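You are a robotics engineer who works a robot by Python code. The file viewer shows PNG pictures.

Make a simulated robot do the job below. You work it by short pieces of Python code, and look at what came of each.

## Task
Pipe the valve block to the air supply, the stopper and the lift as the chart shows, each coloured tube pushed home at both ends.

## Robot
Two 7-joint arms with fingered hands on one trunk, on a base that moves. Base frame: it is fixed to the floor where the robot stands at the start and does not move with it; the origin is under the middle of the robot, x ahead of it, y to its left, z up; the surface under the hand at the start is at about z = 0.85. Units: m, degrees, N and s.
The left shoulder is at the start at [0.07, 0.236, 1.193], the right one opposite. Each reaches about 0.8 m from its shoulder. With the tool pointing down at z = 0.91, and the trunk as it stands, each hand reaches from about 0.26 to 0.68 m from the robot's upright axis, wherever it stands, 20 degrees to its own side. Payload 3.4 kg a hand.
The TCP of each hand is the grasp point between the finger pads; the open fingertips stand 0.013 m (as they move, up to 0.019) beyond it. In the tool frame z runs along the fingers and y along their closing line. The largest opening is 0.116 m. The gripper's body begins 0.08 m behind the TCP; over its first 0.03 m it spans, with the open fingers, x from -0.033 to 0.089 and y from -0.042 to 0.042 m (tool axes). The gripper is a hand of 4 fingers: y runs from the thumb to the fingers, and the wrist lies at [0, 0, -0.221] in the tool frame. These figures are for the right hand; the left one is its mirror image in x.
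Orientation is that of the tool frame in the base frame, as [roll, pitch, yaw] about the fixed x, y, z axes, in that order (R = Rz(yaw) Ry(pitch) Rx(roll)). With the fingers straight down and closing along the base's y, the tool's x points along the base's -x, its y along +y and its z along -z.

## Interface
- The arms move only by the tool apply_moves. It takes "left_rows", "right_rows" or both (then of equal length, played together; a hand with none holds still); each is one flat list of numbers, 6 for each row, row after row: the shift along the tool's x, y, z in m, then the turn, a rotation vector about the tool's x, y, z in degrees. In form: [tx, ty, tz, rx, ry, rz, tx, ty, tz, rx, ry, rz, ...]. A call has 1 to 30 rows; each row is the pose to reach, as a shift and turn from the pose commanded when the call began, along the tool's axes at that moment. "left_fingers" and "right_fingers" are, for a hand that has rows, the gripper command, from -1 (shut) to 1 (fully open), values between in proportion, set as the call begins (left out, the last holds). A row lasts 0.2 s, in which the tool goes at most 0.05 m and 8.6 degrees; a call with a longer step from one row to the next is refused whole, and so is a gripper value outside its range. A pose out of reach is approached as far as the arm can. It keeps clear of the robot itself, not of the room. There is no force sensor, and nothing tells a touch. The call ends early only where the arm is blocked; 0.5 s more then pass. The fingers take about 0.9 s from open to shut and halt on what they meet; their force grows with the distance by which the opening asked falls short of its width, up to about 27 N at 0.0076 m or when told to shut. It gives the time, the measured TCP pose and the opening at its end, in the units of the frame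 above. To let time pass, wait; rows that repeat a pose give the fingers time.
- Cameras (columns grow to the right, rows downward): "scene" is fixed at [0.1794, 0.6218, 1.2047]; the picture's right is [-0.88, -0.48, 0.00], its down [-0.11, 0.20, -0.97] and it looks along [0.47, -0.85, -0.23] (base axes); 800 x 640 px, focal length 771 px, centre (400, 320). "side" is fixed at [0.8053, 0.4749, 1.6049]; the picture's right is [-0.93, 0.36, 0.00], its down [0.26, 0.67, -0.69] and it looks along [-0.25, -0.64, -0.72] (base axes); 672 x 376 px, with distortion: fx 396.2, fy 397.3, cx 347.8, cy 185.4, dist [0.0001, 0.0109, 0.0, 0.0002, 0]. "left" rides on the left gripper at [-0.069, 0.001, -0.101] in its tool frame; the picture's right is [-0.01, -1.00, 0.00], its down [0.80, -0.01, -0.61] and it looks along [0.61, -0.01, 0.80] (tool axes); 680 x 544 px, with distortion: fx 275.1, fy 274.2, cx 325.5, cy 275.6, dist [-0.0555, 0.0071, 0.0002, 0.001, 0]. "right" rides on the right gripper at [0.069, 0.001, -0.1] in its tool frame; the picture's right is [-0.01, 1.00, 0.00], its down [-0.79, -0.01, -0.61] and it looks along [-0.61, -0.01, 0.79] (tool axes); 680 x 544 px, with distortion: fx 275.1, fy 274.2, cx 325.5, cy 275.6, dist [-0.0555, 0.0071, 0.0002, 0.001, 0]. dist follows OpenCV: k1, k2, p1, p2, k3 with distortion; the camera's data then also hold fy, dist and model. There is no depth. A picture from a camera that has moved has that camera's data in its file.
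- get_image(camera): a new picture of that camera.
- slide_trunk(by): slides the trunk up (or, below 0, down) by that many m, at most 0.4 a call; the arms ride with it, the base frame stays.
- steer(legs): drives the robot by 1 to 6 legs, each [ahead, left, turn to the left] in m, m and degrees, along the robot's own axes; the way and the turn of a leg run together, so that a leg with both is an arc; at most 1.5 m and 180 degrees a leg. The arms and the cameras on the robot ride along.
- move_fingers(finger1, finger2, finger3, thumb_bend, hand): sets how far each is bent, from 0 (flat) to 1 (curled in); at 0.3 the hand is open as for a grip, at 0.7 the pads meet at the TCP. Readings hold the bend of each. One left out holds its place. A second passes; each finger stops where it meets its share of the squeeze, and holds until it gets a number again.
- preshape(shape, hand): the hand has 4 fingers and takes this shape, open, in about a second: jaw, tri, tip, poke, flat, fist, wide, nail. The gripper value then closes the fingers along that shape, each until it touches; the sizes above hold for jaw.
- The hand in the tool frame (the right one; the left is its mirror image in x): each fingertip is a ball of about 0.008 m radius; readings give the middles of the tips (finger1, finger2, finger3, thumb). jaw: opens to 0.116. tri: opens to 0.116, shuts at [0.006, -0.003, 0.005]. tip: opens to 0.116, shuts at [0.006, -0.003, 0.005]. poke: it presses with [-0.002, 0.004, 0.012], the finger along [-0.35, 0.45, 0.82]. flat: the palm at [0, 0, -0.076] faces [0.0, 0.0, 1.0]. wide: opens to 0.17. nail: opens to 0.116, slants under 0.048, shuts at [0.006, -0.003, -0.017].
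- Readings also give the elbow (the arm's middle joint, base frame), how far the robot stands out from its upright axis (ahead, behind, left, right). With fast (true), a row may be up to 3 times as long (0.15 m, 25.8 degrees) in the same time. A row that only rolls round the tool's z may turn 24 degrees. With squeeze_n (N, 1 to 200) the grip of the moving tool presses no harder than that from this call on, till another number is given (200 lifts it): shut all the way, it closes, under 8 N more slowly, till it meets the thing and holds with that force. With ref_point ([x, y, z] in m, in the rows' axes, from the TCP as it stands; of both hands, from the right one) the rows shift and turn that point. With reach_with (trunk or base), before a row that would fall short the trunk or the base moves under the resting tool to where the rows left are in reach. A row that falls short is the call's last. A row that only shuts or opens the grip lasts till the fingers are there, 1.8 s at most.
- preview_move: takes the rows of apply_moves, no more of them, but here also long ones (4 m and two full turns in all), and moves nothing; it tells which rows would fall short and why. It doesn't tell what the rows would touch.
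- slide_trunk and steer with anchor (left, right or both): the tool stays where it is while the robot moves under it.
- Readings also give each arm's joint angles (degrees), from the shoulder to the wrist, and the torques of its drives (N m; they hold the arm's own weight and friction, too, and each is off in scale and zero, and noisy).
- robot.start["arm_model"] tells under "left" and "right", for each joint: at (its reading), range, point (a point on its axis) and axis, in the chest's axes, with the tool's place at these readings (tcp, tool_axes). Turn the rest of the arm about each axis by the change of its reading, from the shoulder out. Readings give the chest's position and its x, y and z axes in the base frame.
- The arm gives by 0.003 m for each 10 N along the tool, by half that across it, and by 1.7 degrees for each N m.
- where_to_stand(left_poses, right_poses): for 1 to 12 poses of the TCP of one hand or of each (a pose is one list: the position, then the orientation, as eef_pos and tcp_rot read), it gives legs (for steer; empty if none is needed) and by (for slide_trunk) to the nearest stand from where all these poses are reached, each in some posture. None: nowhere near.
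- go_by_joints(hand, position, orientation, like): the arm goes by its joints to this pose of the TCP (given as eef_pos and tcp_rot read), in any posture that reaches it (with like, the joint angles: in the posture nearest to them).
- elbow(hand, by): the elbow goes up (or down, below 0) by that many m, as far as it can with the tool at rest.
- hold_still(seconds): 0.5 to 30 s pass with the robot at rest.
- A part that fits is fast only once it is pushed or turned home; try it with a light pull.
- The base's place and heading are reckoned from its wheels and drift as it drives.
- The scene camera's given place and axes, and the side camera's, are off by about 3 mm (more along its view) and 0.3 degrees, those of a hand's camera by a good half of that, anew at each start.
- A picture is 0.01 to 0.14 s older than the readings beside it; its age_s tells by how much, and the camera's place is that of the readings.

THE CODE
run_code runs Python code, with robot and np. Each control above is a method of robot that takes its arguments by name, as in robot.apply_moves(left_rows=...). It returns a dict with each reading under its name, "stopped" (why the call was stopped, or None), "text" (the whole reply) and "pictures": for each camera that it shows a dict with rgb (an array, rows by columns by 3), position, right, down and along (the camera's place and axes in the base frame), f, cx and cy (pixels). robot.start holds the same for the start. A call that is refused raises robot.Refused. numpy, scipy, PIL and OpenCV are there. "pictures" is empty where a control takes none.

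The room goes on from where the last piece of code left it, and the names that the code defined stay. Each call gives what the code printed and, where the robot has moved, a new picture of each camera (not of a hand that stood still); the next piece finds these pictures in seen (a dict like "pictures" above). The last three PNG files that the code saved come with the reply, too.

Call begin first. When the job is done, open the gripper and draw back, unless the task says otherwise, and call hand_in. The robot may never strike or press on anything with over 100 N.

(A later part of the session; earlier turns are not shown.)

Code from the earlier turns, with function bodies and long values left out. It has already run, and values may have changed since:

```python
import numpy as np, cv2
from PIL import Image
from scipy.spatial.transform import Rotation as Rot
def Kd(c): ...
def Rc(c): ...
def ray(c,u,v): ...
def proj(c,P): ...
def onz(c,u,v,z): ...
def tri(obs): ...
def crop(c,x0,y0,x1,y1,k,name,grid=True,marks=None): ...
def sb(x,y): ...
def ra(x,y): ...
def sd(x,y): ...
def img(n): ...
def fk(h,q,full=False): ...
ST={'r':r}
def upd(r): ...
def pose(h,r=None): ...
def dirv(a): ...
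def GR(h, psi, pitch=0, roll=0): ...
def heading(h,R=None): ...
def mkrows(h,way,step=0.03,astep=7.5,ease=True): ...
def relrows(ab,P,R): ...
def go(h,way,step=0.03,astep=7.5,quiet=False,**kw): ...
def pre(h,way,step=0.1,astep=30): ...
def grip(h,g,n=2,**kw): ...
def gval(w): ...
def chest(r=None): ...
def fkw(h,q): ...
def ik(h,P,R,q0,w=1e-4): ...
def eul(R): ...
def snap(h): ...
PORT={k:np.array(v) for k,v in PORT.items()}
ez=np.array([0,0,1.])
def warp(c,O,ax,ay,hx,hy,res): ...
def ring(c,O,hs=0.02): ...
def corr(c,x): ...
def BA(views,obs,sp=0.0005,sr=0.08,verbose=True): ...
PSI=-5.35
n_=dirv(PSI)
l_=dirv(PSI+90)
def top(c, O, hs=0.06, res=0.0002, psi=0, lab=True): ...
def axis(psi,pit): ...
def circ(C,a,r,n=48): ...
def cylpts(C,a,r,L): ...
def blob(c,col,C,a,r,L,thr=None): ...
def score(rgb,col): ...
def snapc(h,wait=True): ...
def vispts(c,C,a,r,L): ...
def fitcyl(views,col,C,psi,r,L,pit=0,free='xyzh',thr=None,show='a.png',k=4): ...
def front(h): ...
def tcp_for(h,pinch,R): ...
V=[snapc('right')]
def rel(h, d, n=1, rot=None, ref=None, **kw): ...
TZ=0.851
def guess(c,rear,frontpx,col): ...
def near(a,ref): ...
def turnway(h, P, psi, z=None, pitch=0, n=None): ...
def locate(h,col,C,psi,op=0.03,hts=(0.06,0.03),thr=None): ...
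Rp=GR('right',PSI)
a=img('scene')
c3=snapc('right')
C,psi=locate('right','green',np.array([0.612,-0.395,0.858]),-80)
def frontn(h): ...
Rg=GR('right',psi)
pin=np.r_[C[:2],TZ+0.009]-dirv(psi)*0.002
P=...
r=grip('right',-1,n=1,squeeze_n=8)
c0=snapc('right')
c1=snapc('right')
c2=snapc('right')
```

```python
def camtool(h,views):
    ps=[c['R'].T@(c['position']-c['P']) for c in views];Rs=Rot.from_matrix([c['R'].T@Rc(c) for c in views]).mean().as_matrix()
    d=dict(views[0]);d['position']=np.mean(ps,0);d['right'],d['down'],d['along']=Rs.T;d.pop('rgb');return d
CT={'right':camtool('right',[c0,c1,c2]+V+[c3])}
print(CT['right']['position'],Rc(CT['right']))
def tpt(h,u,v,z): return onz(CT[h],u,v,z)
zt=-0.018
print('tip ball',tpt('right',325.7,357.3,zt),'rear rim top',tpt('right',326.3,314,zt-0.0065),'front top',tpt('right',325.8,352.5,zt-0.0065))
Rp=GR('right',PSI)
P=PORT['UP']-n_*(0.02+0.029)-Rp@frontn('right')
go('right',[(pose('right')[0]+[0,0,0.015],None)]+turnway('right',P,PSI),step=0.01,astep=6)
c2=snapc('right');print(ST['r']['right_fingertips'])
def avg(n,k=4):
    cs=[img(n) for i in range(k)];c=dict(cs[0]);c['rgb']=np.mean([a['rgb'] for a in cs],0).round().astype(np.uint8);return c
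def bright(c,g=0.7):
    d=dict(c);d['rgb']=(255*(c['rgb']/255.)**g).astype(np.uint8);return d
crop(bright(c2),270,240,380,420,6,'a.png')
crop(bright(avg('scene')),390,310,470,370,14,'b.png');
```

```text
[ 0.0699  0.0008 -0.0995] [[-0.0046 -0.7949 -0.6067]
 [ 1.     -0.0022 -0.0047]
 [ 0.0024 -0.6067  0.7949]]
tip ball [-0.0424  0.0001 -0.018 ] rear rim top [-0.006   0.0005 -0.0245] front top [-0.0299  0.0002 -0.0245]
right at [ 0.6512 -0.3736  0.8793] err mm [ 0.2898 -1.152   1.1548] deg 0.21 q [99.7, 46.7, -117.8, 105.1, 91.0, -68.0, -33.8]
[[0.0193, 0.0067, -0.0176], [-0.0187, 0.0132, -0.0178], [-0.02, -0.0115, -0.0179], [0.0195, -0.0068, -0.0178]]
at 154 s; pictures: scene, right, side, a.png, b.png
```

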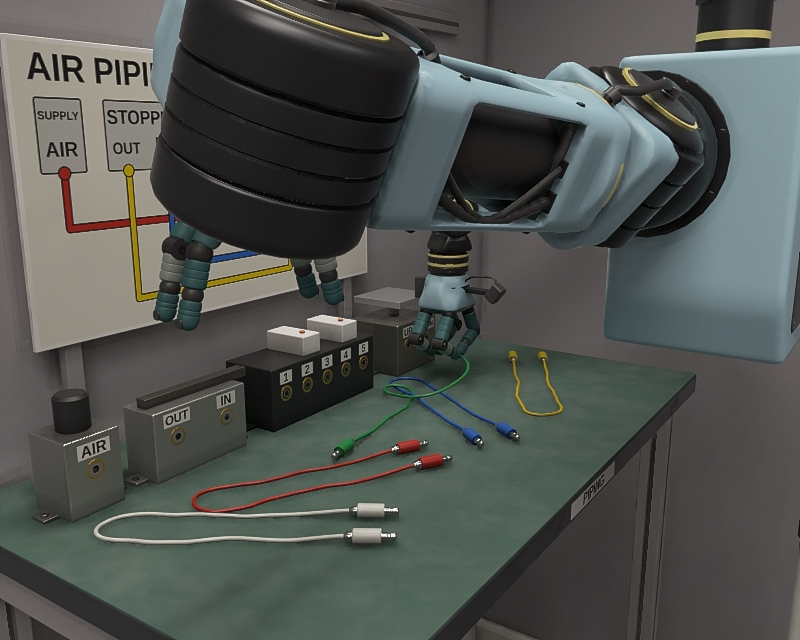

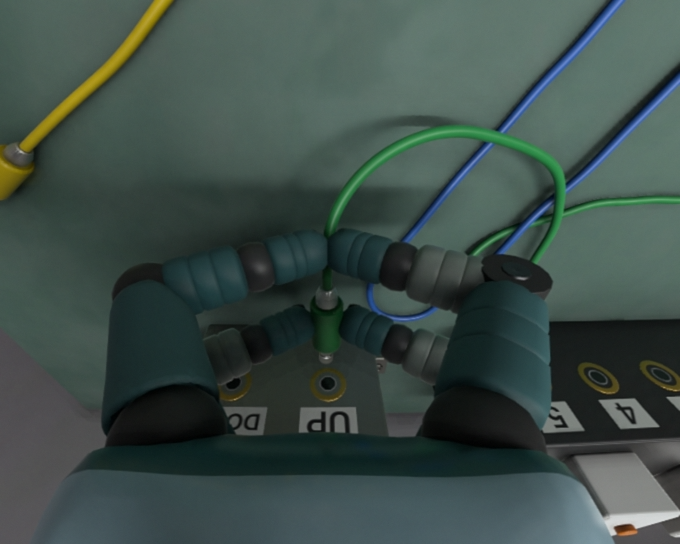

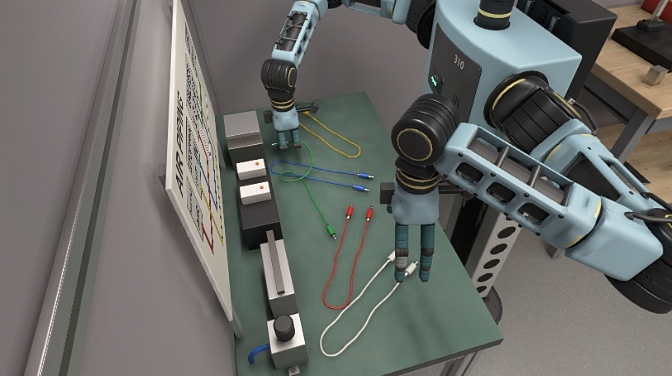

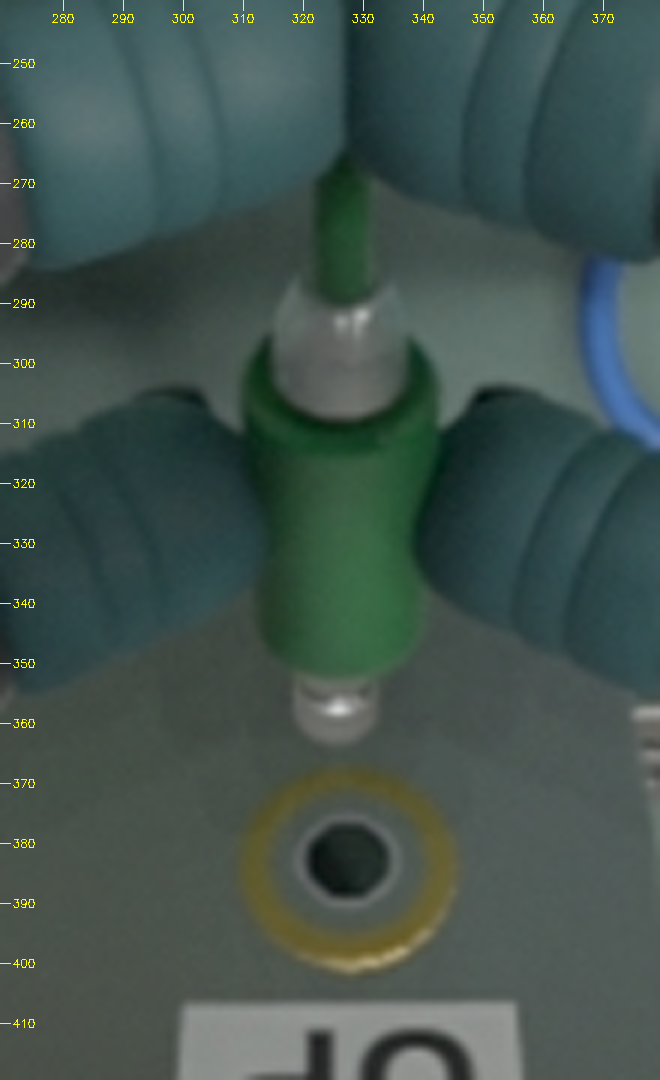

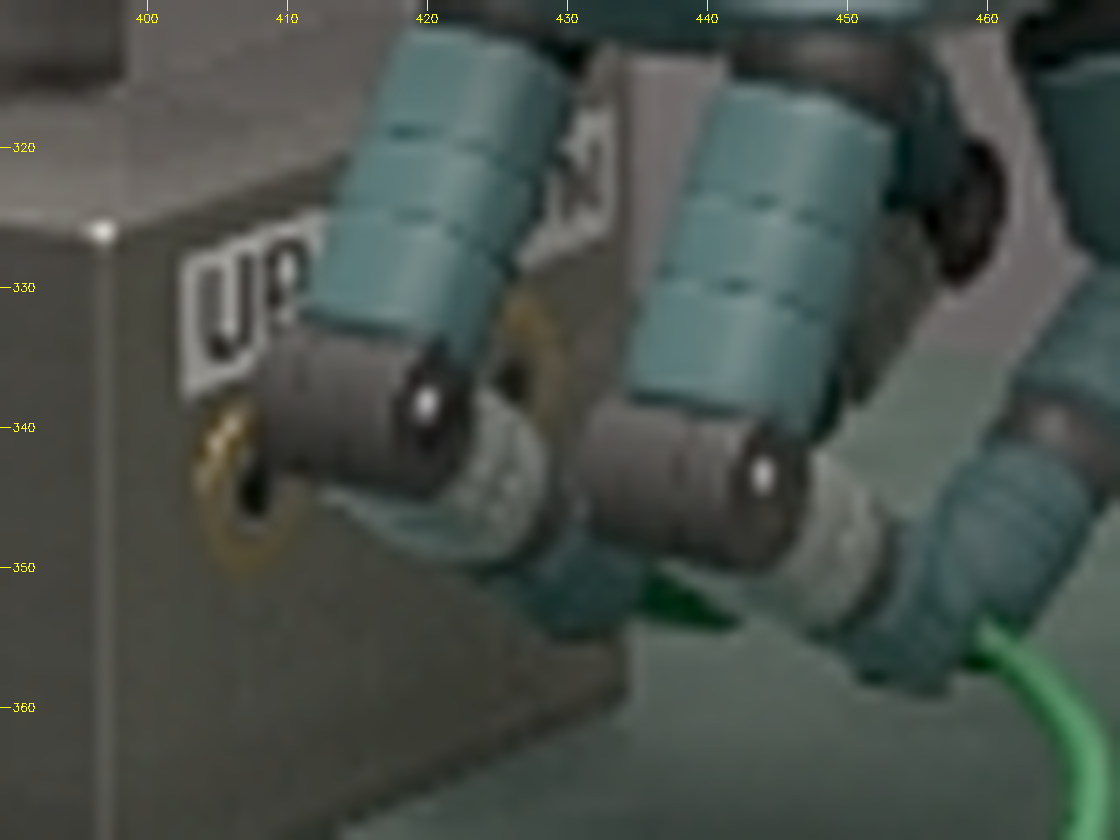

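```python
def toolcam(c):
    # the picture's camera with the tool pose that belongs to it
    h=c['h'];R=Rc(c)@Rc(CT[h]).T;return c['position']-R@CT[h]['position'],R
def ring2(c,O):
    # ring centre from its far (upper) part and sides only, as the plug may hide the lower part
    res=0.00025;hs=0.018
    w,xs,ys=warp(c,O,-l_,-ez,hs,hs,res);f=w.astype(np.float32)
    y=((f[...,0]+f[...,1])/2-f[...,2])-np.maximum(f[...,1]-f[...,0]-5,0)*2
    t=np.arange(-0.0125,0.01251,res);X,Y=np.meshgrid(t,t);rr=np.hypot(X,Y)
    T=cv2.GaussianBlur(((rr>0.007)&(rr<0.0098)).astype(np.float32),(0,0),2)
    M=((rr<0.0125)&(rr>0.0052)&(Y<0.002)).astype(np.float32)
    m=np.nan_to_num(cv2.matchTemplate(y,T,cv2.TM_CCOEFF_NORMED,mask=M));_,sc_,_,(i,j)=cv2.minMaxLoc(m)
    di=dj=0
    if 0<i<m.shape[1]-1 and 0<j<m.shape[0]-1:
        di=(m[j,i-1]-m[j,i+1])/2/(m[j,i-1]-2*m[j,i]+m[j,i+1]);dj=(m[j-1,i]-m[j+1,i])/2/(m[j-1,i]-2*m[j,i]+m[j+1,i])
    else: sc_=0
    k=(len(t)-1)/2
    return O-l_*(xs[0]+(i+di+k)*res)-ez*(ys[0]+(j+dj+k)*res),sc_
def gap(h,port,Tt,c=None):
    c=c or snapc(h);P,R=toolcam(c);T=P+R@Tt
    Pw,sc_=ring2(c,PORT[port]);d=Pw-T
    print('%s: port-tipball n %.1f l %.1f z %.1f | ring vs map l %.1f z %.1f (score %.2f) head %.1f'%(port,d@n_*1e3,d@l_*1e3,d[2]*1e3,(Pw-PORT[port])@l_*1e3,(Pw-PORT[port])[2]*1e3,sc_,heading(h,R)))
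    return d,c,sc_
def align(h,port,Tt,stand=0.008,tol=0.0004,n=5):
    for i in range(n):
        d,c,sc_=gap(h,port,Tt)
        if sc_<0.55: print('ring unsure');break
        if abs(d@l_)<tol and abs(d[2])<tol and abs(d@n_-stand)<0.0015: break
        rel(h,(d-n_*stand)*(1 if i==0 else 0.8),n=max(1,int(np.linalg.norm(d-n_*stand)/0.006)+1))
    return d,c
Tt=tpt('right',325.5,357.0,-0.018)
d,c=align('right','UP',Tt,stand=0.010)
crop(bright(c),270,260,380,420,6,'a.png');
```

```text
UP: port-tipball n 24.1 l 1.1 z -0.1 | ring vs map l -0.5 z 1.7 (score 0.95) head -5.5
UP: port-tipball n 9.5 l -0.7 z -0.8 | ring vs map l 0.3 z 0.4 (score 0.95) head -5.5
UP: port-tipball n 10.6 l 1.0 z 0.1 | ring vs map l -2.3 z 1.2 (score 0.94) head -5.5
UP: port-tipball n 9.4 l -0.3 z 0.1 | ring vs map l 0.0 z 1.2 (score 0.95) head -5.6
at 158 s; pictures: scene, right, side, a.png
```

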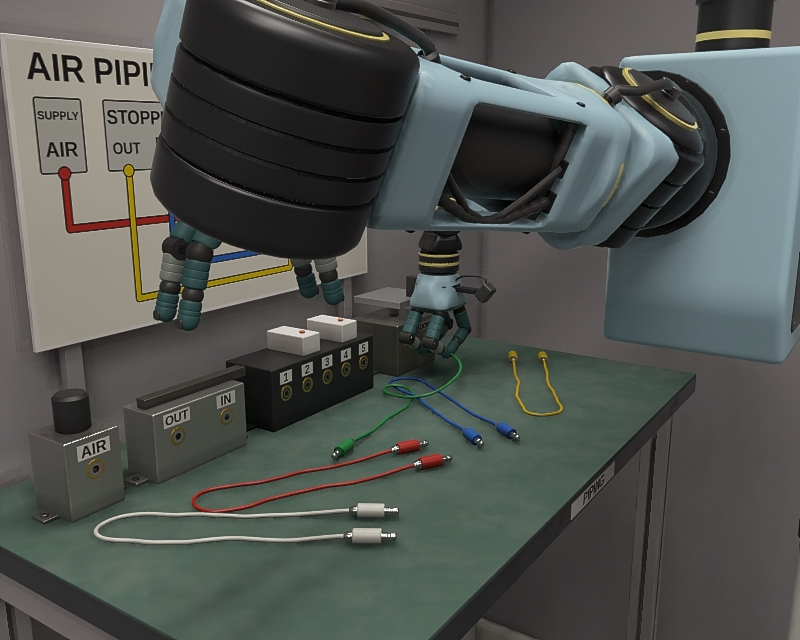

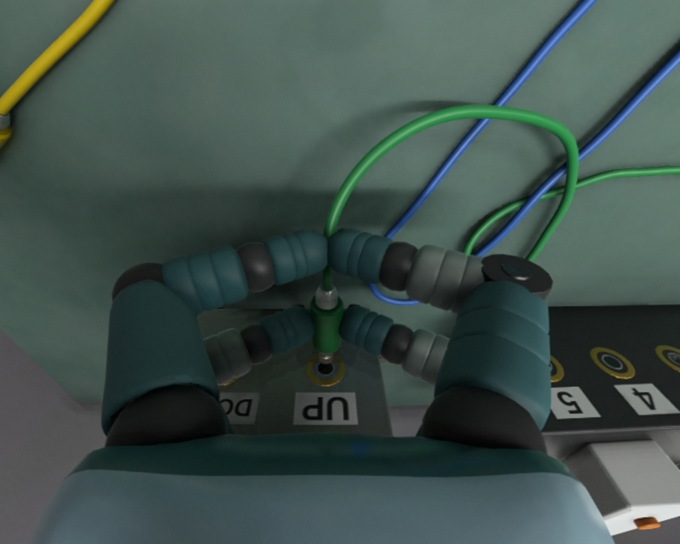

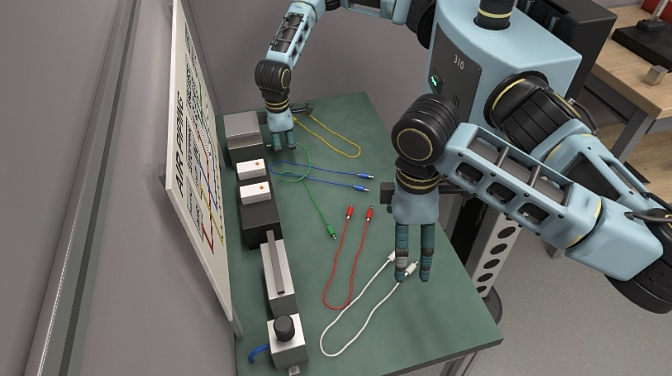

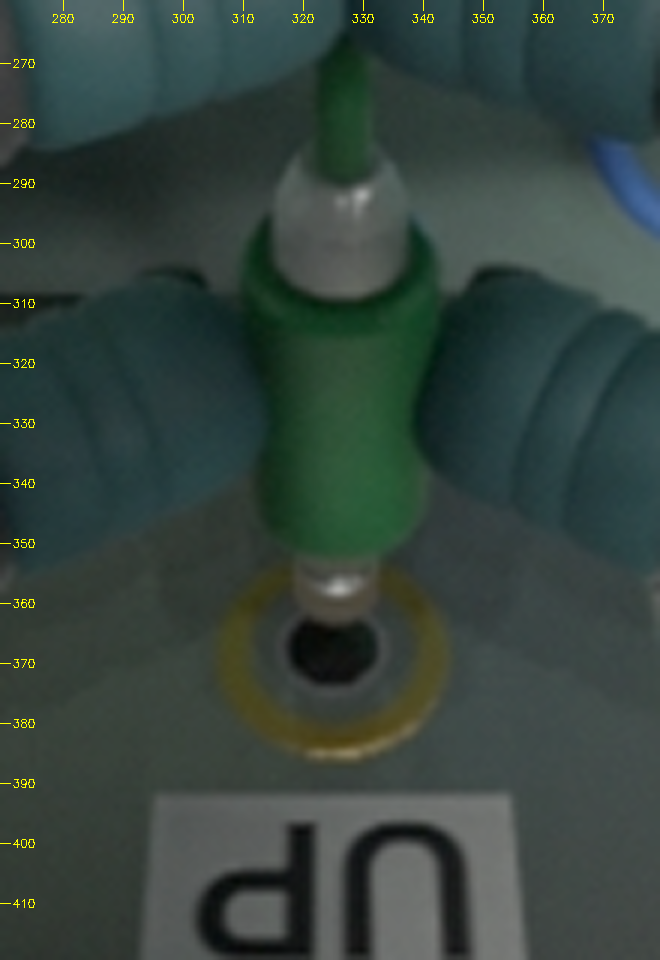

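```python
def force(h,t0):
    r=ST['r'];q=r[h+'_joint angles'];P,R,pts,axs=fk(h,q,True);C=chest()[1]
    J=np.array([np.cross(axs[i],P-pts[i]) for i in range(7)])@C.T
    W=np.array([1,1,1,1,4,4,4.])
    F=np.linalg.lstsq(J*W[:,None],(np.array(r[h+'_joint torques'])-t0)*W,rcond=None)[0]
    return np.array([F@n_,F@l_,F[2]])
def steps(h,port,Tt,ds,box=(285,270,370,400),k=4,**kw):
    T=[]
    for d in ds:
        rel(h,n_*d,n=max(1,int(abs(d)/0.003)),**kw);_,c,_=gap(h,port,Tt);print('   F',force(h,T0).round(1),ST['r'][h+'_fingertips'][1:3])
        T.append(crop(bright(c),*box,k,None))
    Image.fromarray(np.hstack(T)).save('a.png')
T0=np.array(ST['r']['right_joint torques'])
steps('right','UP',Tt,[0.004,0.003,0.003,0.003])
```

```text
UP: port-tipball n 6.9 l -0.4 z 0.6 | ring vs map l -0.1 z 0.3 (score 0.94) head -5.5
   F [-0.  -0.1 -0. ] [[-0.0187, 0.0132, -0.0178], [-0.02, -0.0115, -0.0179]]
UP: port-tipball n 4.3 l -0.3 z -0.7 | ring vs map l 0.0 z 0.4 (score 0.93) head -5.6
   F [-0.  -0.   0.1] [[-0.0187, 0.0132, -0.0178], [-0.02, -0.0115, -0.0179]]
UP: port-tipball n 0.8 l -0.7 z -0.3 | ring vs map l 0.1 z 0.3 (score 0.93) head -5.5
   F [0.7 0.2 0. ] [[-0.0194, 0.0126, -0.0178], [-0.02, -0.0115, -0.0179]]
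UP: port-tipball n 0.4 l -0.2 z -1.0 | ring vs map l -0.7 z -0.5 (score 0.93) head -5.5
   F [ 2.7 -0.2  0.2] [[-0.0194, 0.0126, -0.0178], [-0.02, -0.0115, -0.0179]]
at 163 s; pictures: scene, right, side, a.png
```

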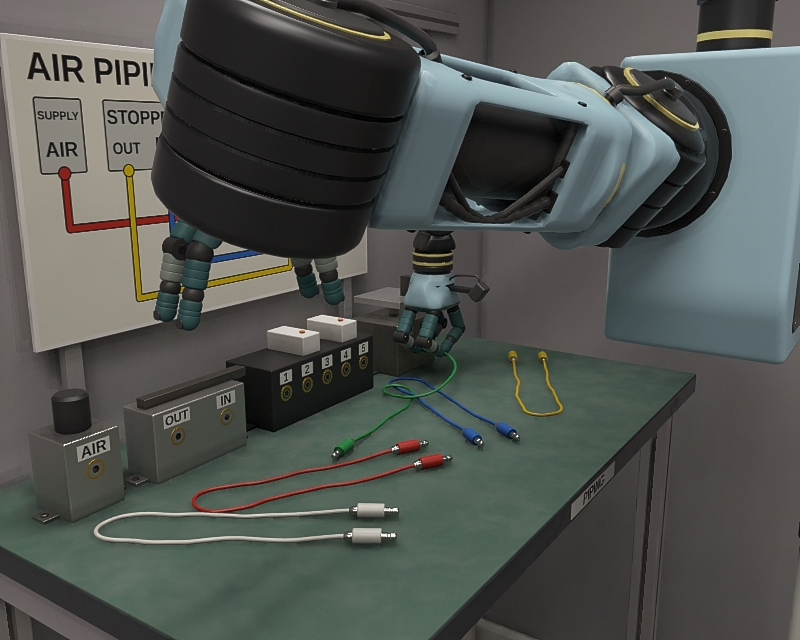

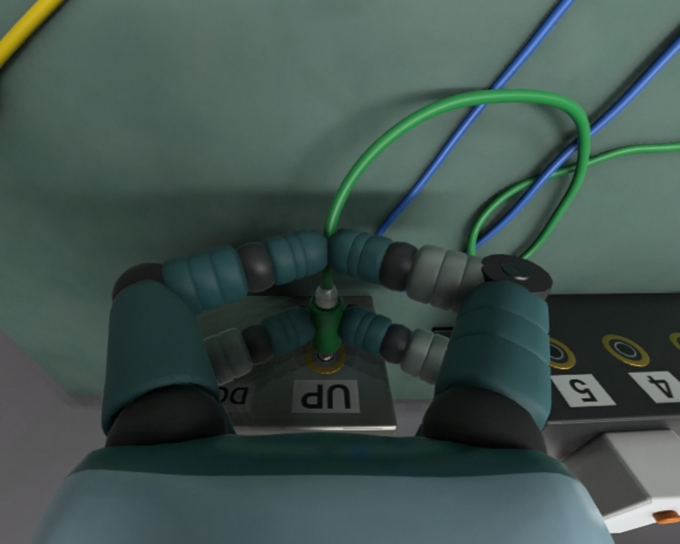

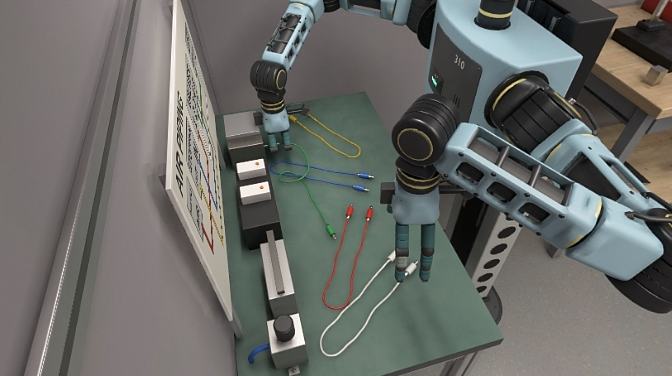

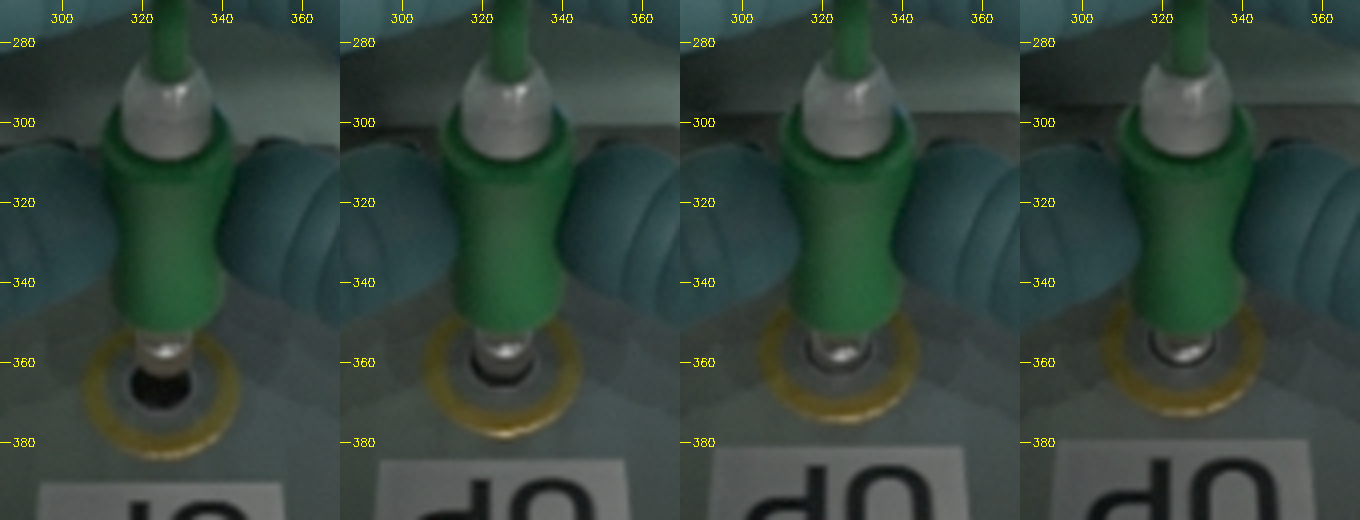

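```python
rel('right',[0,0,-0.0008]);
steps('right','UP',Tt,[0.0,0.002,0.002,0.002],k=5)
```

```text
UP: port-tipball n 0.3 l -0.5 z -0.8 | ring vs map l -0.7 z -0.5 (score 0.93) head -5.5
   F [2.6 0.2 0.2] [[-0.0194, 0.0126, -0.0178], [-0.02, -0.0115, -0.0179]]
UP: port-tipball n -4.9 l -0.4 z 1.1 | ring vs map l -1.1 z 1.0 (score 0.93) head -5.5
   F [2.1 0.1 0.2] [[-0.0194, 0.0126, -0.0178], [-0.02, -0.0115, -0.0179]]
UP: port-tipball n -4.4 l -0.2 z -0.5 | ring vs map l -0.4 z 0.7 (score 0.90) head -5.5
   F [ 4.1 -0.   0.5] [[-0.0194, 0.0126, -0.0178], [-0.02, -0.0115, -0.0179]]
UP: port-tipball n -5.7 l 0.1 z -0.1 | ring vs map l 0.3 z 0.7 (score 0.89) head -5.5
   F [ 5.6 -0.4  0.7] [[-0.0194, 0.0126, -0.0178], [-0.02, -0.0115, -0.0179]]
at 168 s; pictures: scene, right, side, a.png
```

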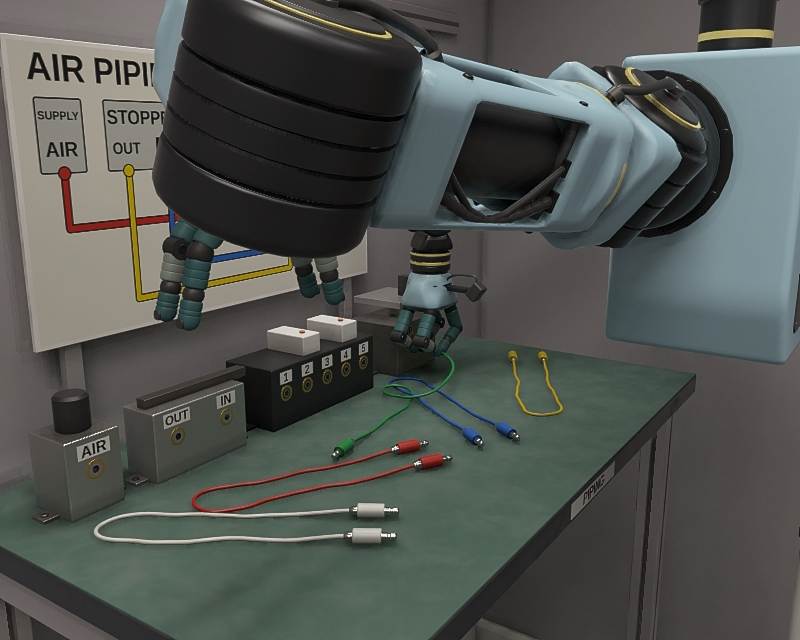

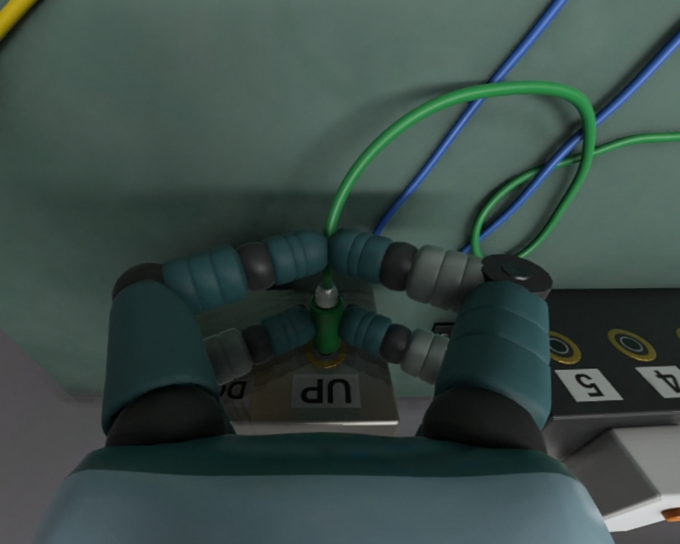

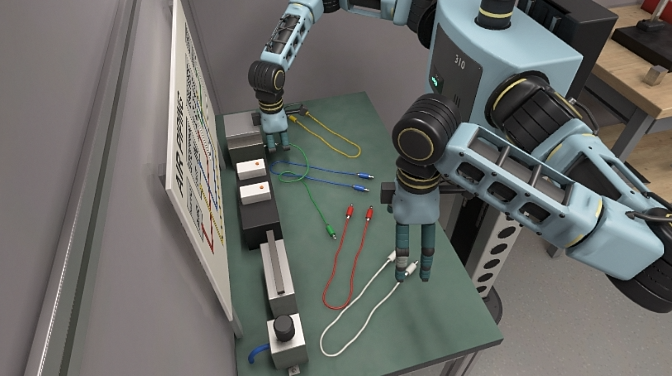

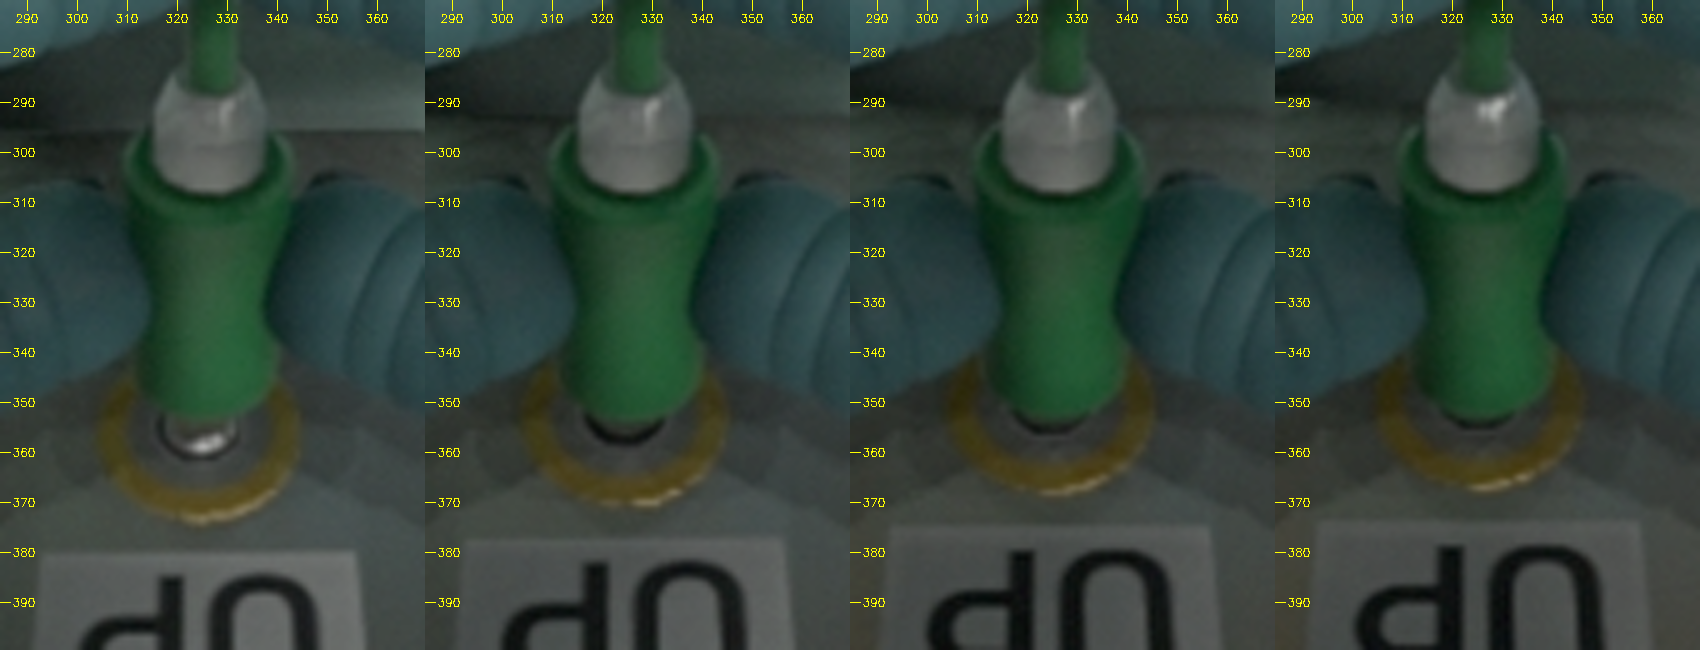

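```python
def pitchof(h,R): return np.degrees(np.arcsin((-R[:,0] if h=='right' else R[:,0])[2]))
def steps(h,port,Tt,ds,box=(285,270,370,400),k=4,**kw):
    T=[]
    for d in ds:
        rel(h,n_*d,n=max(1,int(abs(d)/0.003)),**kw);_,c,_=gap(h,port,Tt);print('   F',force(h,T0).round(1),'pitch %.1f'%pitchof(h,pose(h)[1]),ST['r'][h+'_fingertips'][1:3])
        T.append(crop(bright(c),*box,k,None))
    Image.fromarray(np.hstack(T)).save('a.png')
steps('right','UP',Tt,[0.002,0.003,0.003,0.003],k=5,squeeze_n=15)
crop(avg('side'),230,100,330,180,10,'b.png');
```

```text
UP: port-tipball n -6.6 l -0.2 z -0.0 | ring vs map l 0.9 z 0.9 (score 0.87) head -5.4
   F [ 7.6 -0.2  1.5] pitch 0.4 [[-0.0189, 0.011, -0.0174], [-0.0192, -0.0109, -0.0187]]
UP: port-tipball n -12.2 l -0.2 z 2.0 | ring vs map l 1.1 z 1.6 (score 0.56) head -5.4
   F [6.3 0.3 0.9] pitch 0.4 [[-0.0189, 0.011, -0.0174], [-0.0192, -0.0109, -0.0187]]
UP: port-tipball n -10.4 l -0.0 z -0.3 | ring vs map l 0.3 z 1.0 (score 0.49) head -5.5
   F [9.8 0.4 1.5] pitch 0.5 [[-0.0189, 0.011, -0.0174], [-0.0197, -0.0116, -0.0186]]
UP: port-tipball n -10.8 l 0.1 z -0.6 | ring vs map l 0.2 z 0.8 (score 0.45) head -5.4
   F [14.1 -0.5  2.5] pitch 0.6 [[-0.0189, 0.011, -0.0174], [-0.0183, -0.0101, -0.0187]]
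at 172 s; pictures: scene, right, side, a.png, b.png
```

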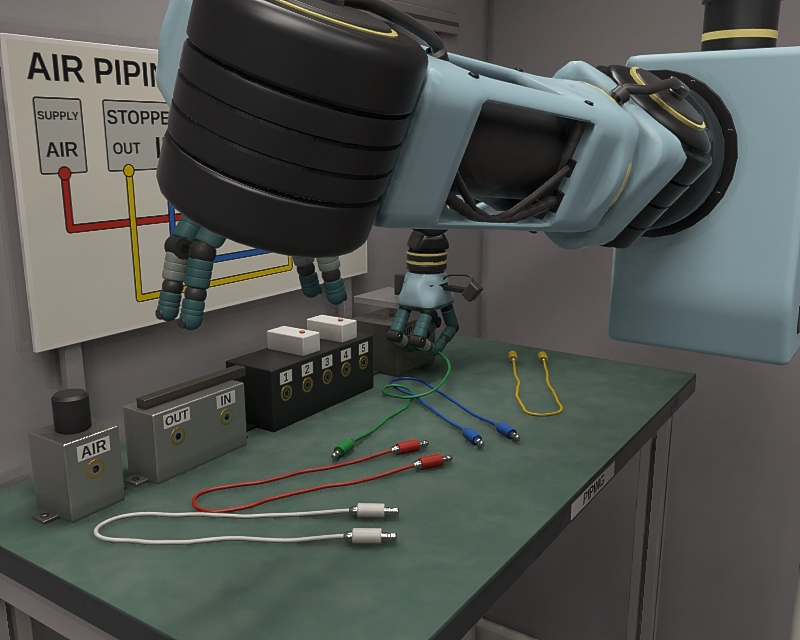

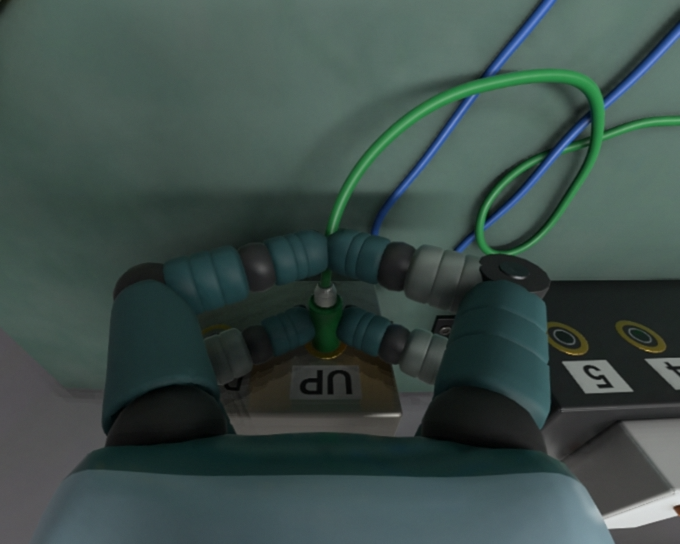

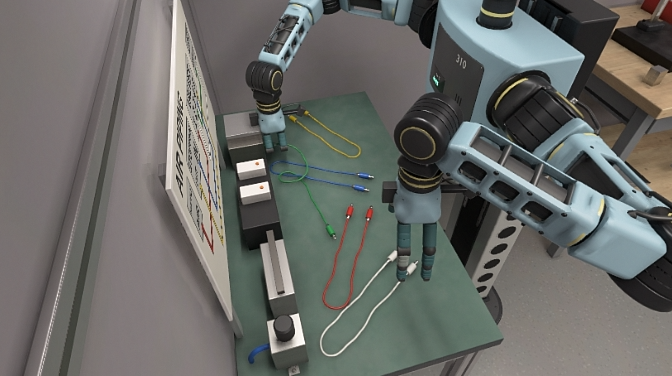

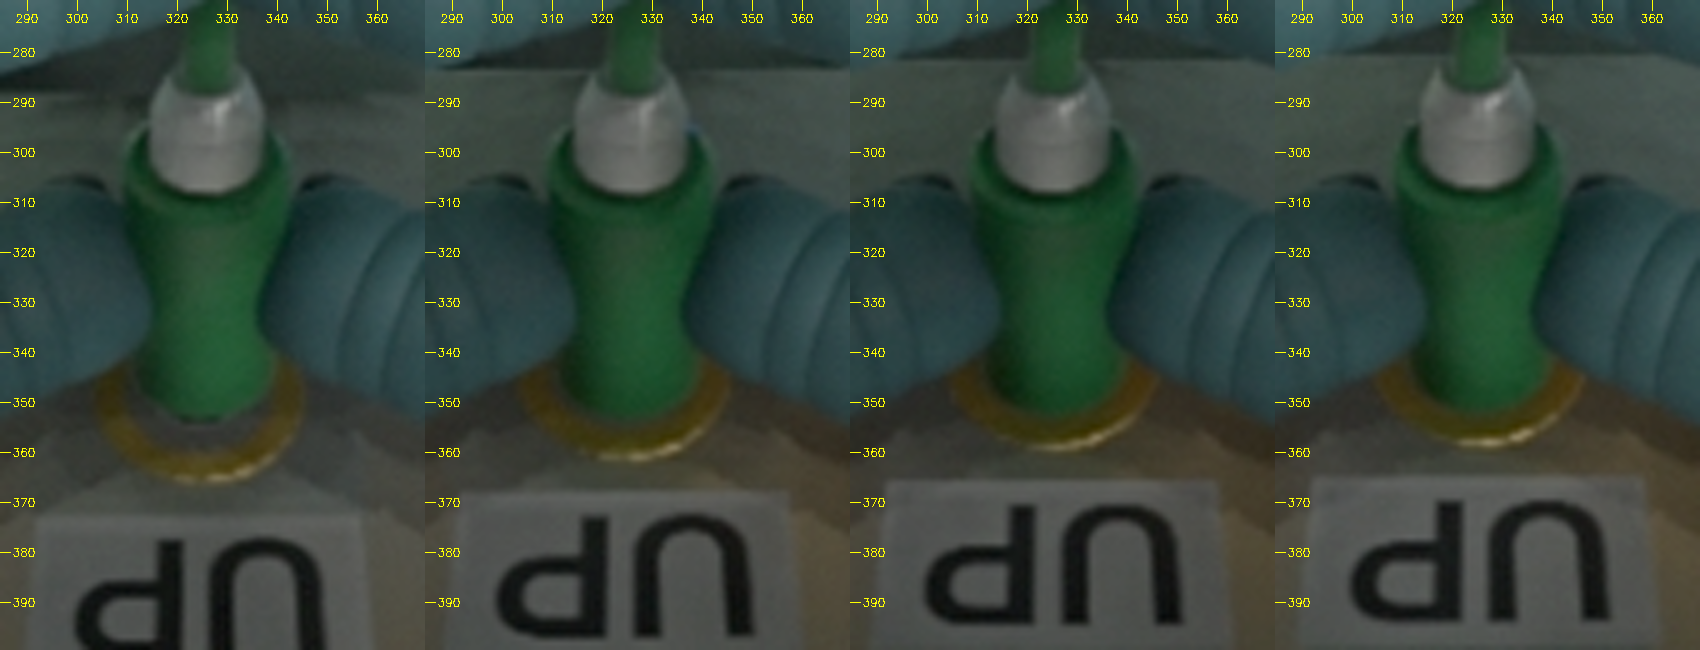

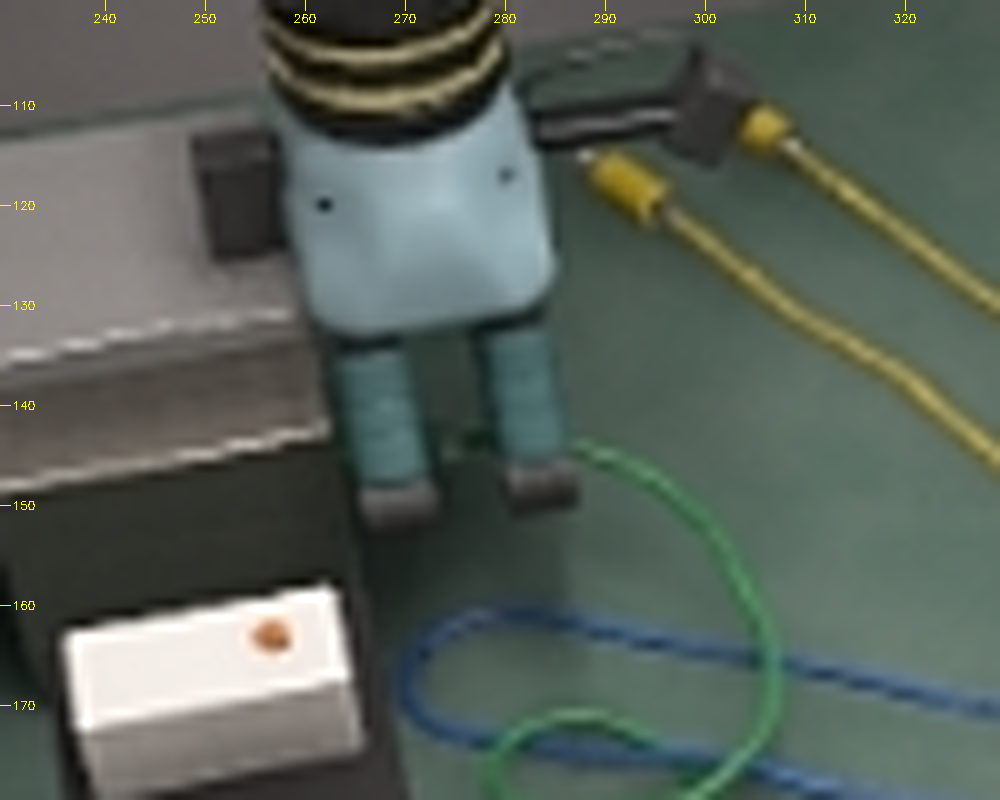

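```python
print(ST['r']['robot x, y, heading'],ST['r']['chest position'])
steps('right','UP',Tt,[-0.006,-0.004,-0.003,-0.002],k=5)
print(ST['r']['robot x, y, heading'],ST['r']['chest position'])
```

```text
[0.2196, -0.1279, -5.8] [0.2144, -0.1294, 1.1922]
UP: port-tipball n -10.1 l 0.2 z -0.2 | ring vs map l 0.3 z 1.0 (score 0.53) head -5.5
   F [5.5 0.5 0.3] pitch 0.4 [[-0.0192, 0.0109, -0.0189], [-0.0183, -0.0101, -0.0187]]
UP: port-tipball n -9.2 l 0.3 z -0.4 | ring vs map l 0.2 z 0.9 (score 0.59) head -5.6
   F [-2.   0.8 -1.1] pitch 0.2 [[-0.0192, 0.0109, -0.0189], [-0.0183, -0.0101, -0.0187]]
UP: port-tipball n -9.5 l 0.2 z 0.7 | ring vs map l 0.3 z 1.1 (score 0.69) head -5.5
   F [-6.7  0.3 -1.8] pitch 0.1 [[-0.0195, 0.0107, -0.0177], [-0.0183, -0.0101, -0.0187]]
UP: port-tipball n -7.3 l 0.2 z 0.4 | ring vs map l 0.1 z 1.0 (score 0.85) head -5.5
   F [-6.7  0.4 -1.8] pitch 0.1 [[-0.0195, 0.0107, -0.0177], [-0.0183, -0.0101, -0.0187]]
[0.2197, -0.1279, -5.8] [0.2247, -0.1291, 1.1903]
at 177 s; pictures: scene, right, left, side, a.png
```

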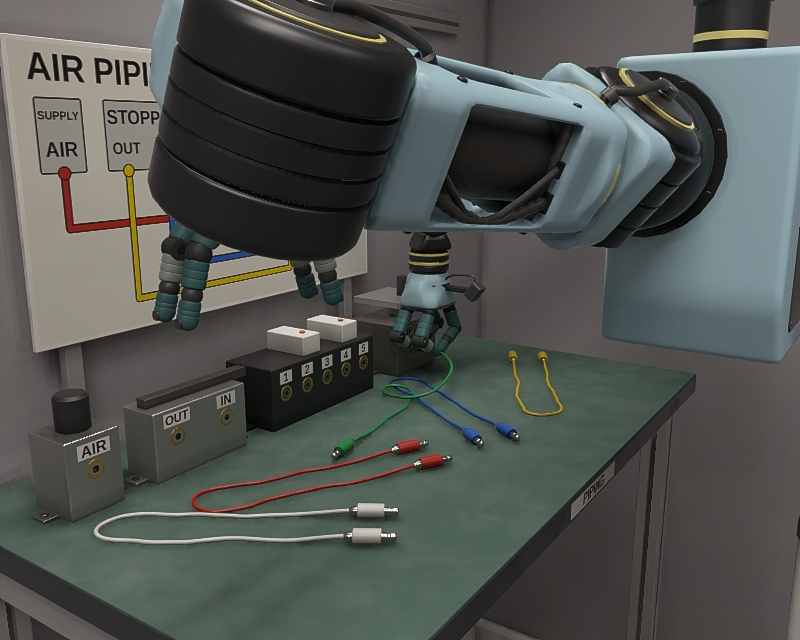

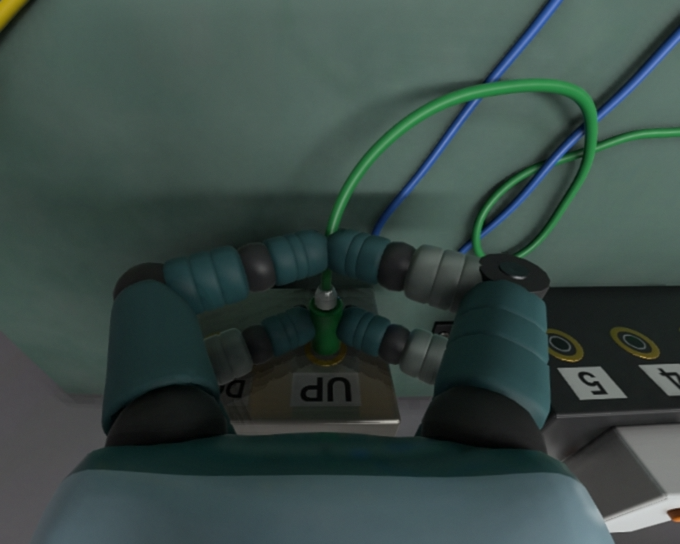

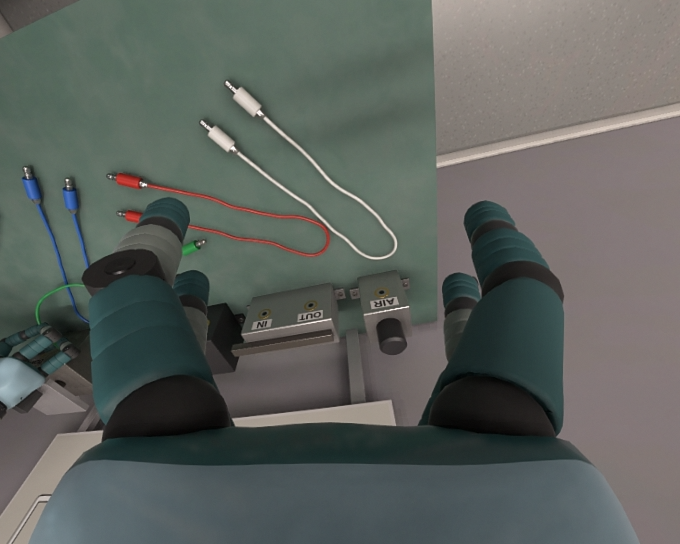

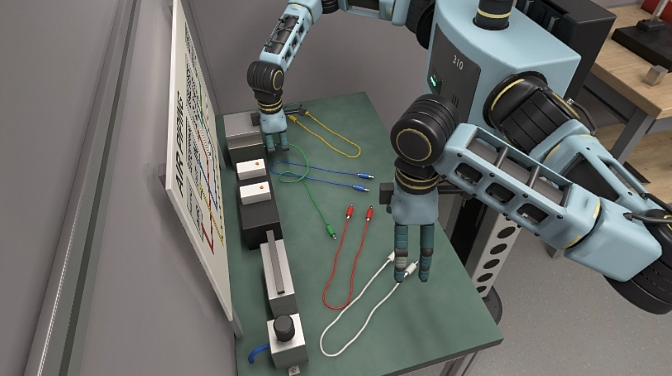

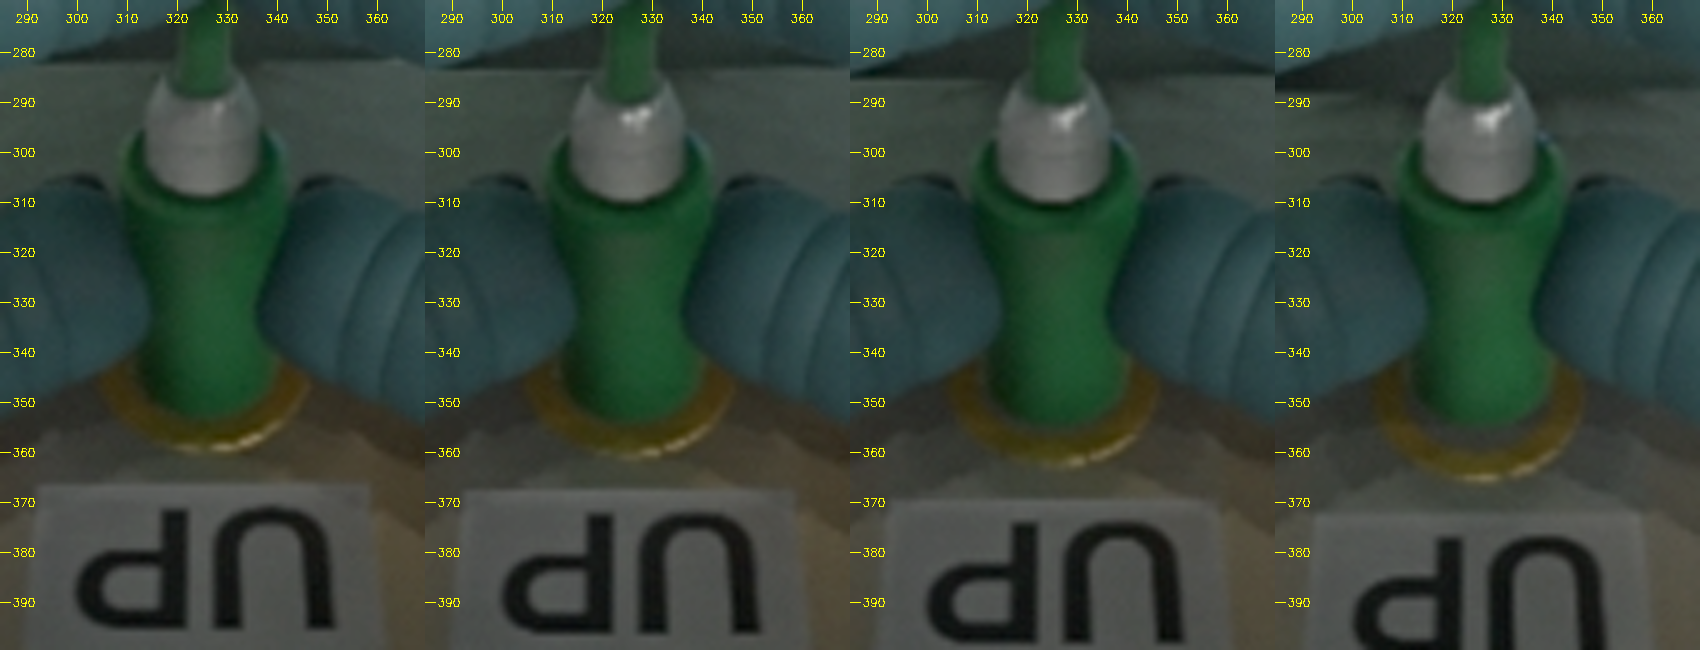

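```python
steps('right','UP',Tt,[0.007,0.005,0.004,-0.008],k=5)
r=grip('right',gval(0.024),n=3)
rel('right',[0,0,0.03],n=3)
Rv=GR('right',PSI,-20)
def campose(h,camP,R): return np.array(camP)-R@CT[h]['position']
P=campose('right',PORT['UP']-n_*0.012+ez*0.19,GR('right',PSI,0));print(P)
go('right',[(pose('right')[0]+[0,0,0.085],None),(P+[0,0,0.02],GR('right',PSI,0))])
c=snapc('right')
Image.fromarray(top(bright(c),PORT['UP']-n_*0.01,hs=0.04,res=0.0001,psi=PSI)).save('b.png')
crop(bright(avg('scene')),390,310,470,370,14,'c.png');
```

```text
UP: port-tipball n -9.1 l 0.1 z 1.2 | ring vs map l 0.1 z 1.0 (score 0.81) head -5.4
   F [ 5.3 -0.2 -0.3] pitch 0.3 [[-0.0192, 0.0104, -0.0191], [-0.0183, -0.0101, -0.0187]]
UP: port-tipball n -11.2 l 0.1 z 1.2 | ring vs map l 0.5 z 1.3 (score 0.57) head -5.4
   F [ 8.4 -0.2  0.3] pitch 0.4 [[-0.0192, 0.0104, -0.0191], [-0.0183, -0.0101, -0.0187]]
UP: port-tipball n -12.2 l -0.0 z 0.7 | ring vs map l 1.1 z 1.2 (score 0.45) head -5.5
   F [14.8  0.4  1.7] pitch 0.5 [[-0.0192, 0.0104, -0.0191], [-0.0191, -0.0124, -0.0181]]
UP: port-tipball n -10.5 l 0.1 z 0.4 | ring vs map l -0.9 z 0.9 (score 0.56) head -5.6
   F [ 3.1  2.  -1.3] pitch 0.2 [[-0.0192, 0.0104, -0.0191], [-0.0191, -0.0124, -0.0181]]
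[ 0.7762 -0.3849  0.9866]
right at [ 0.7754 -0.3833  1.0042] err mm [-0.7585  1.644  -2.4491] deg 0.40 q [104.0, 29.9, -107.6, 67.8, 105.3, -85.2, -55.7]
at 187 s; pictures: scene, right, side, a.png, b.png, c.png
```

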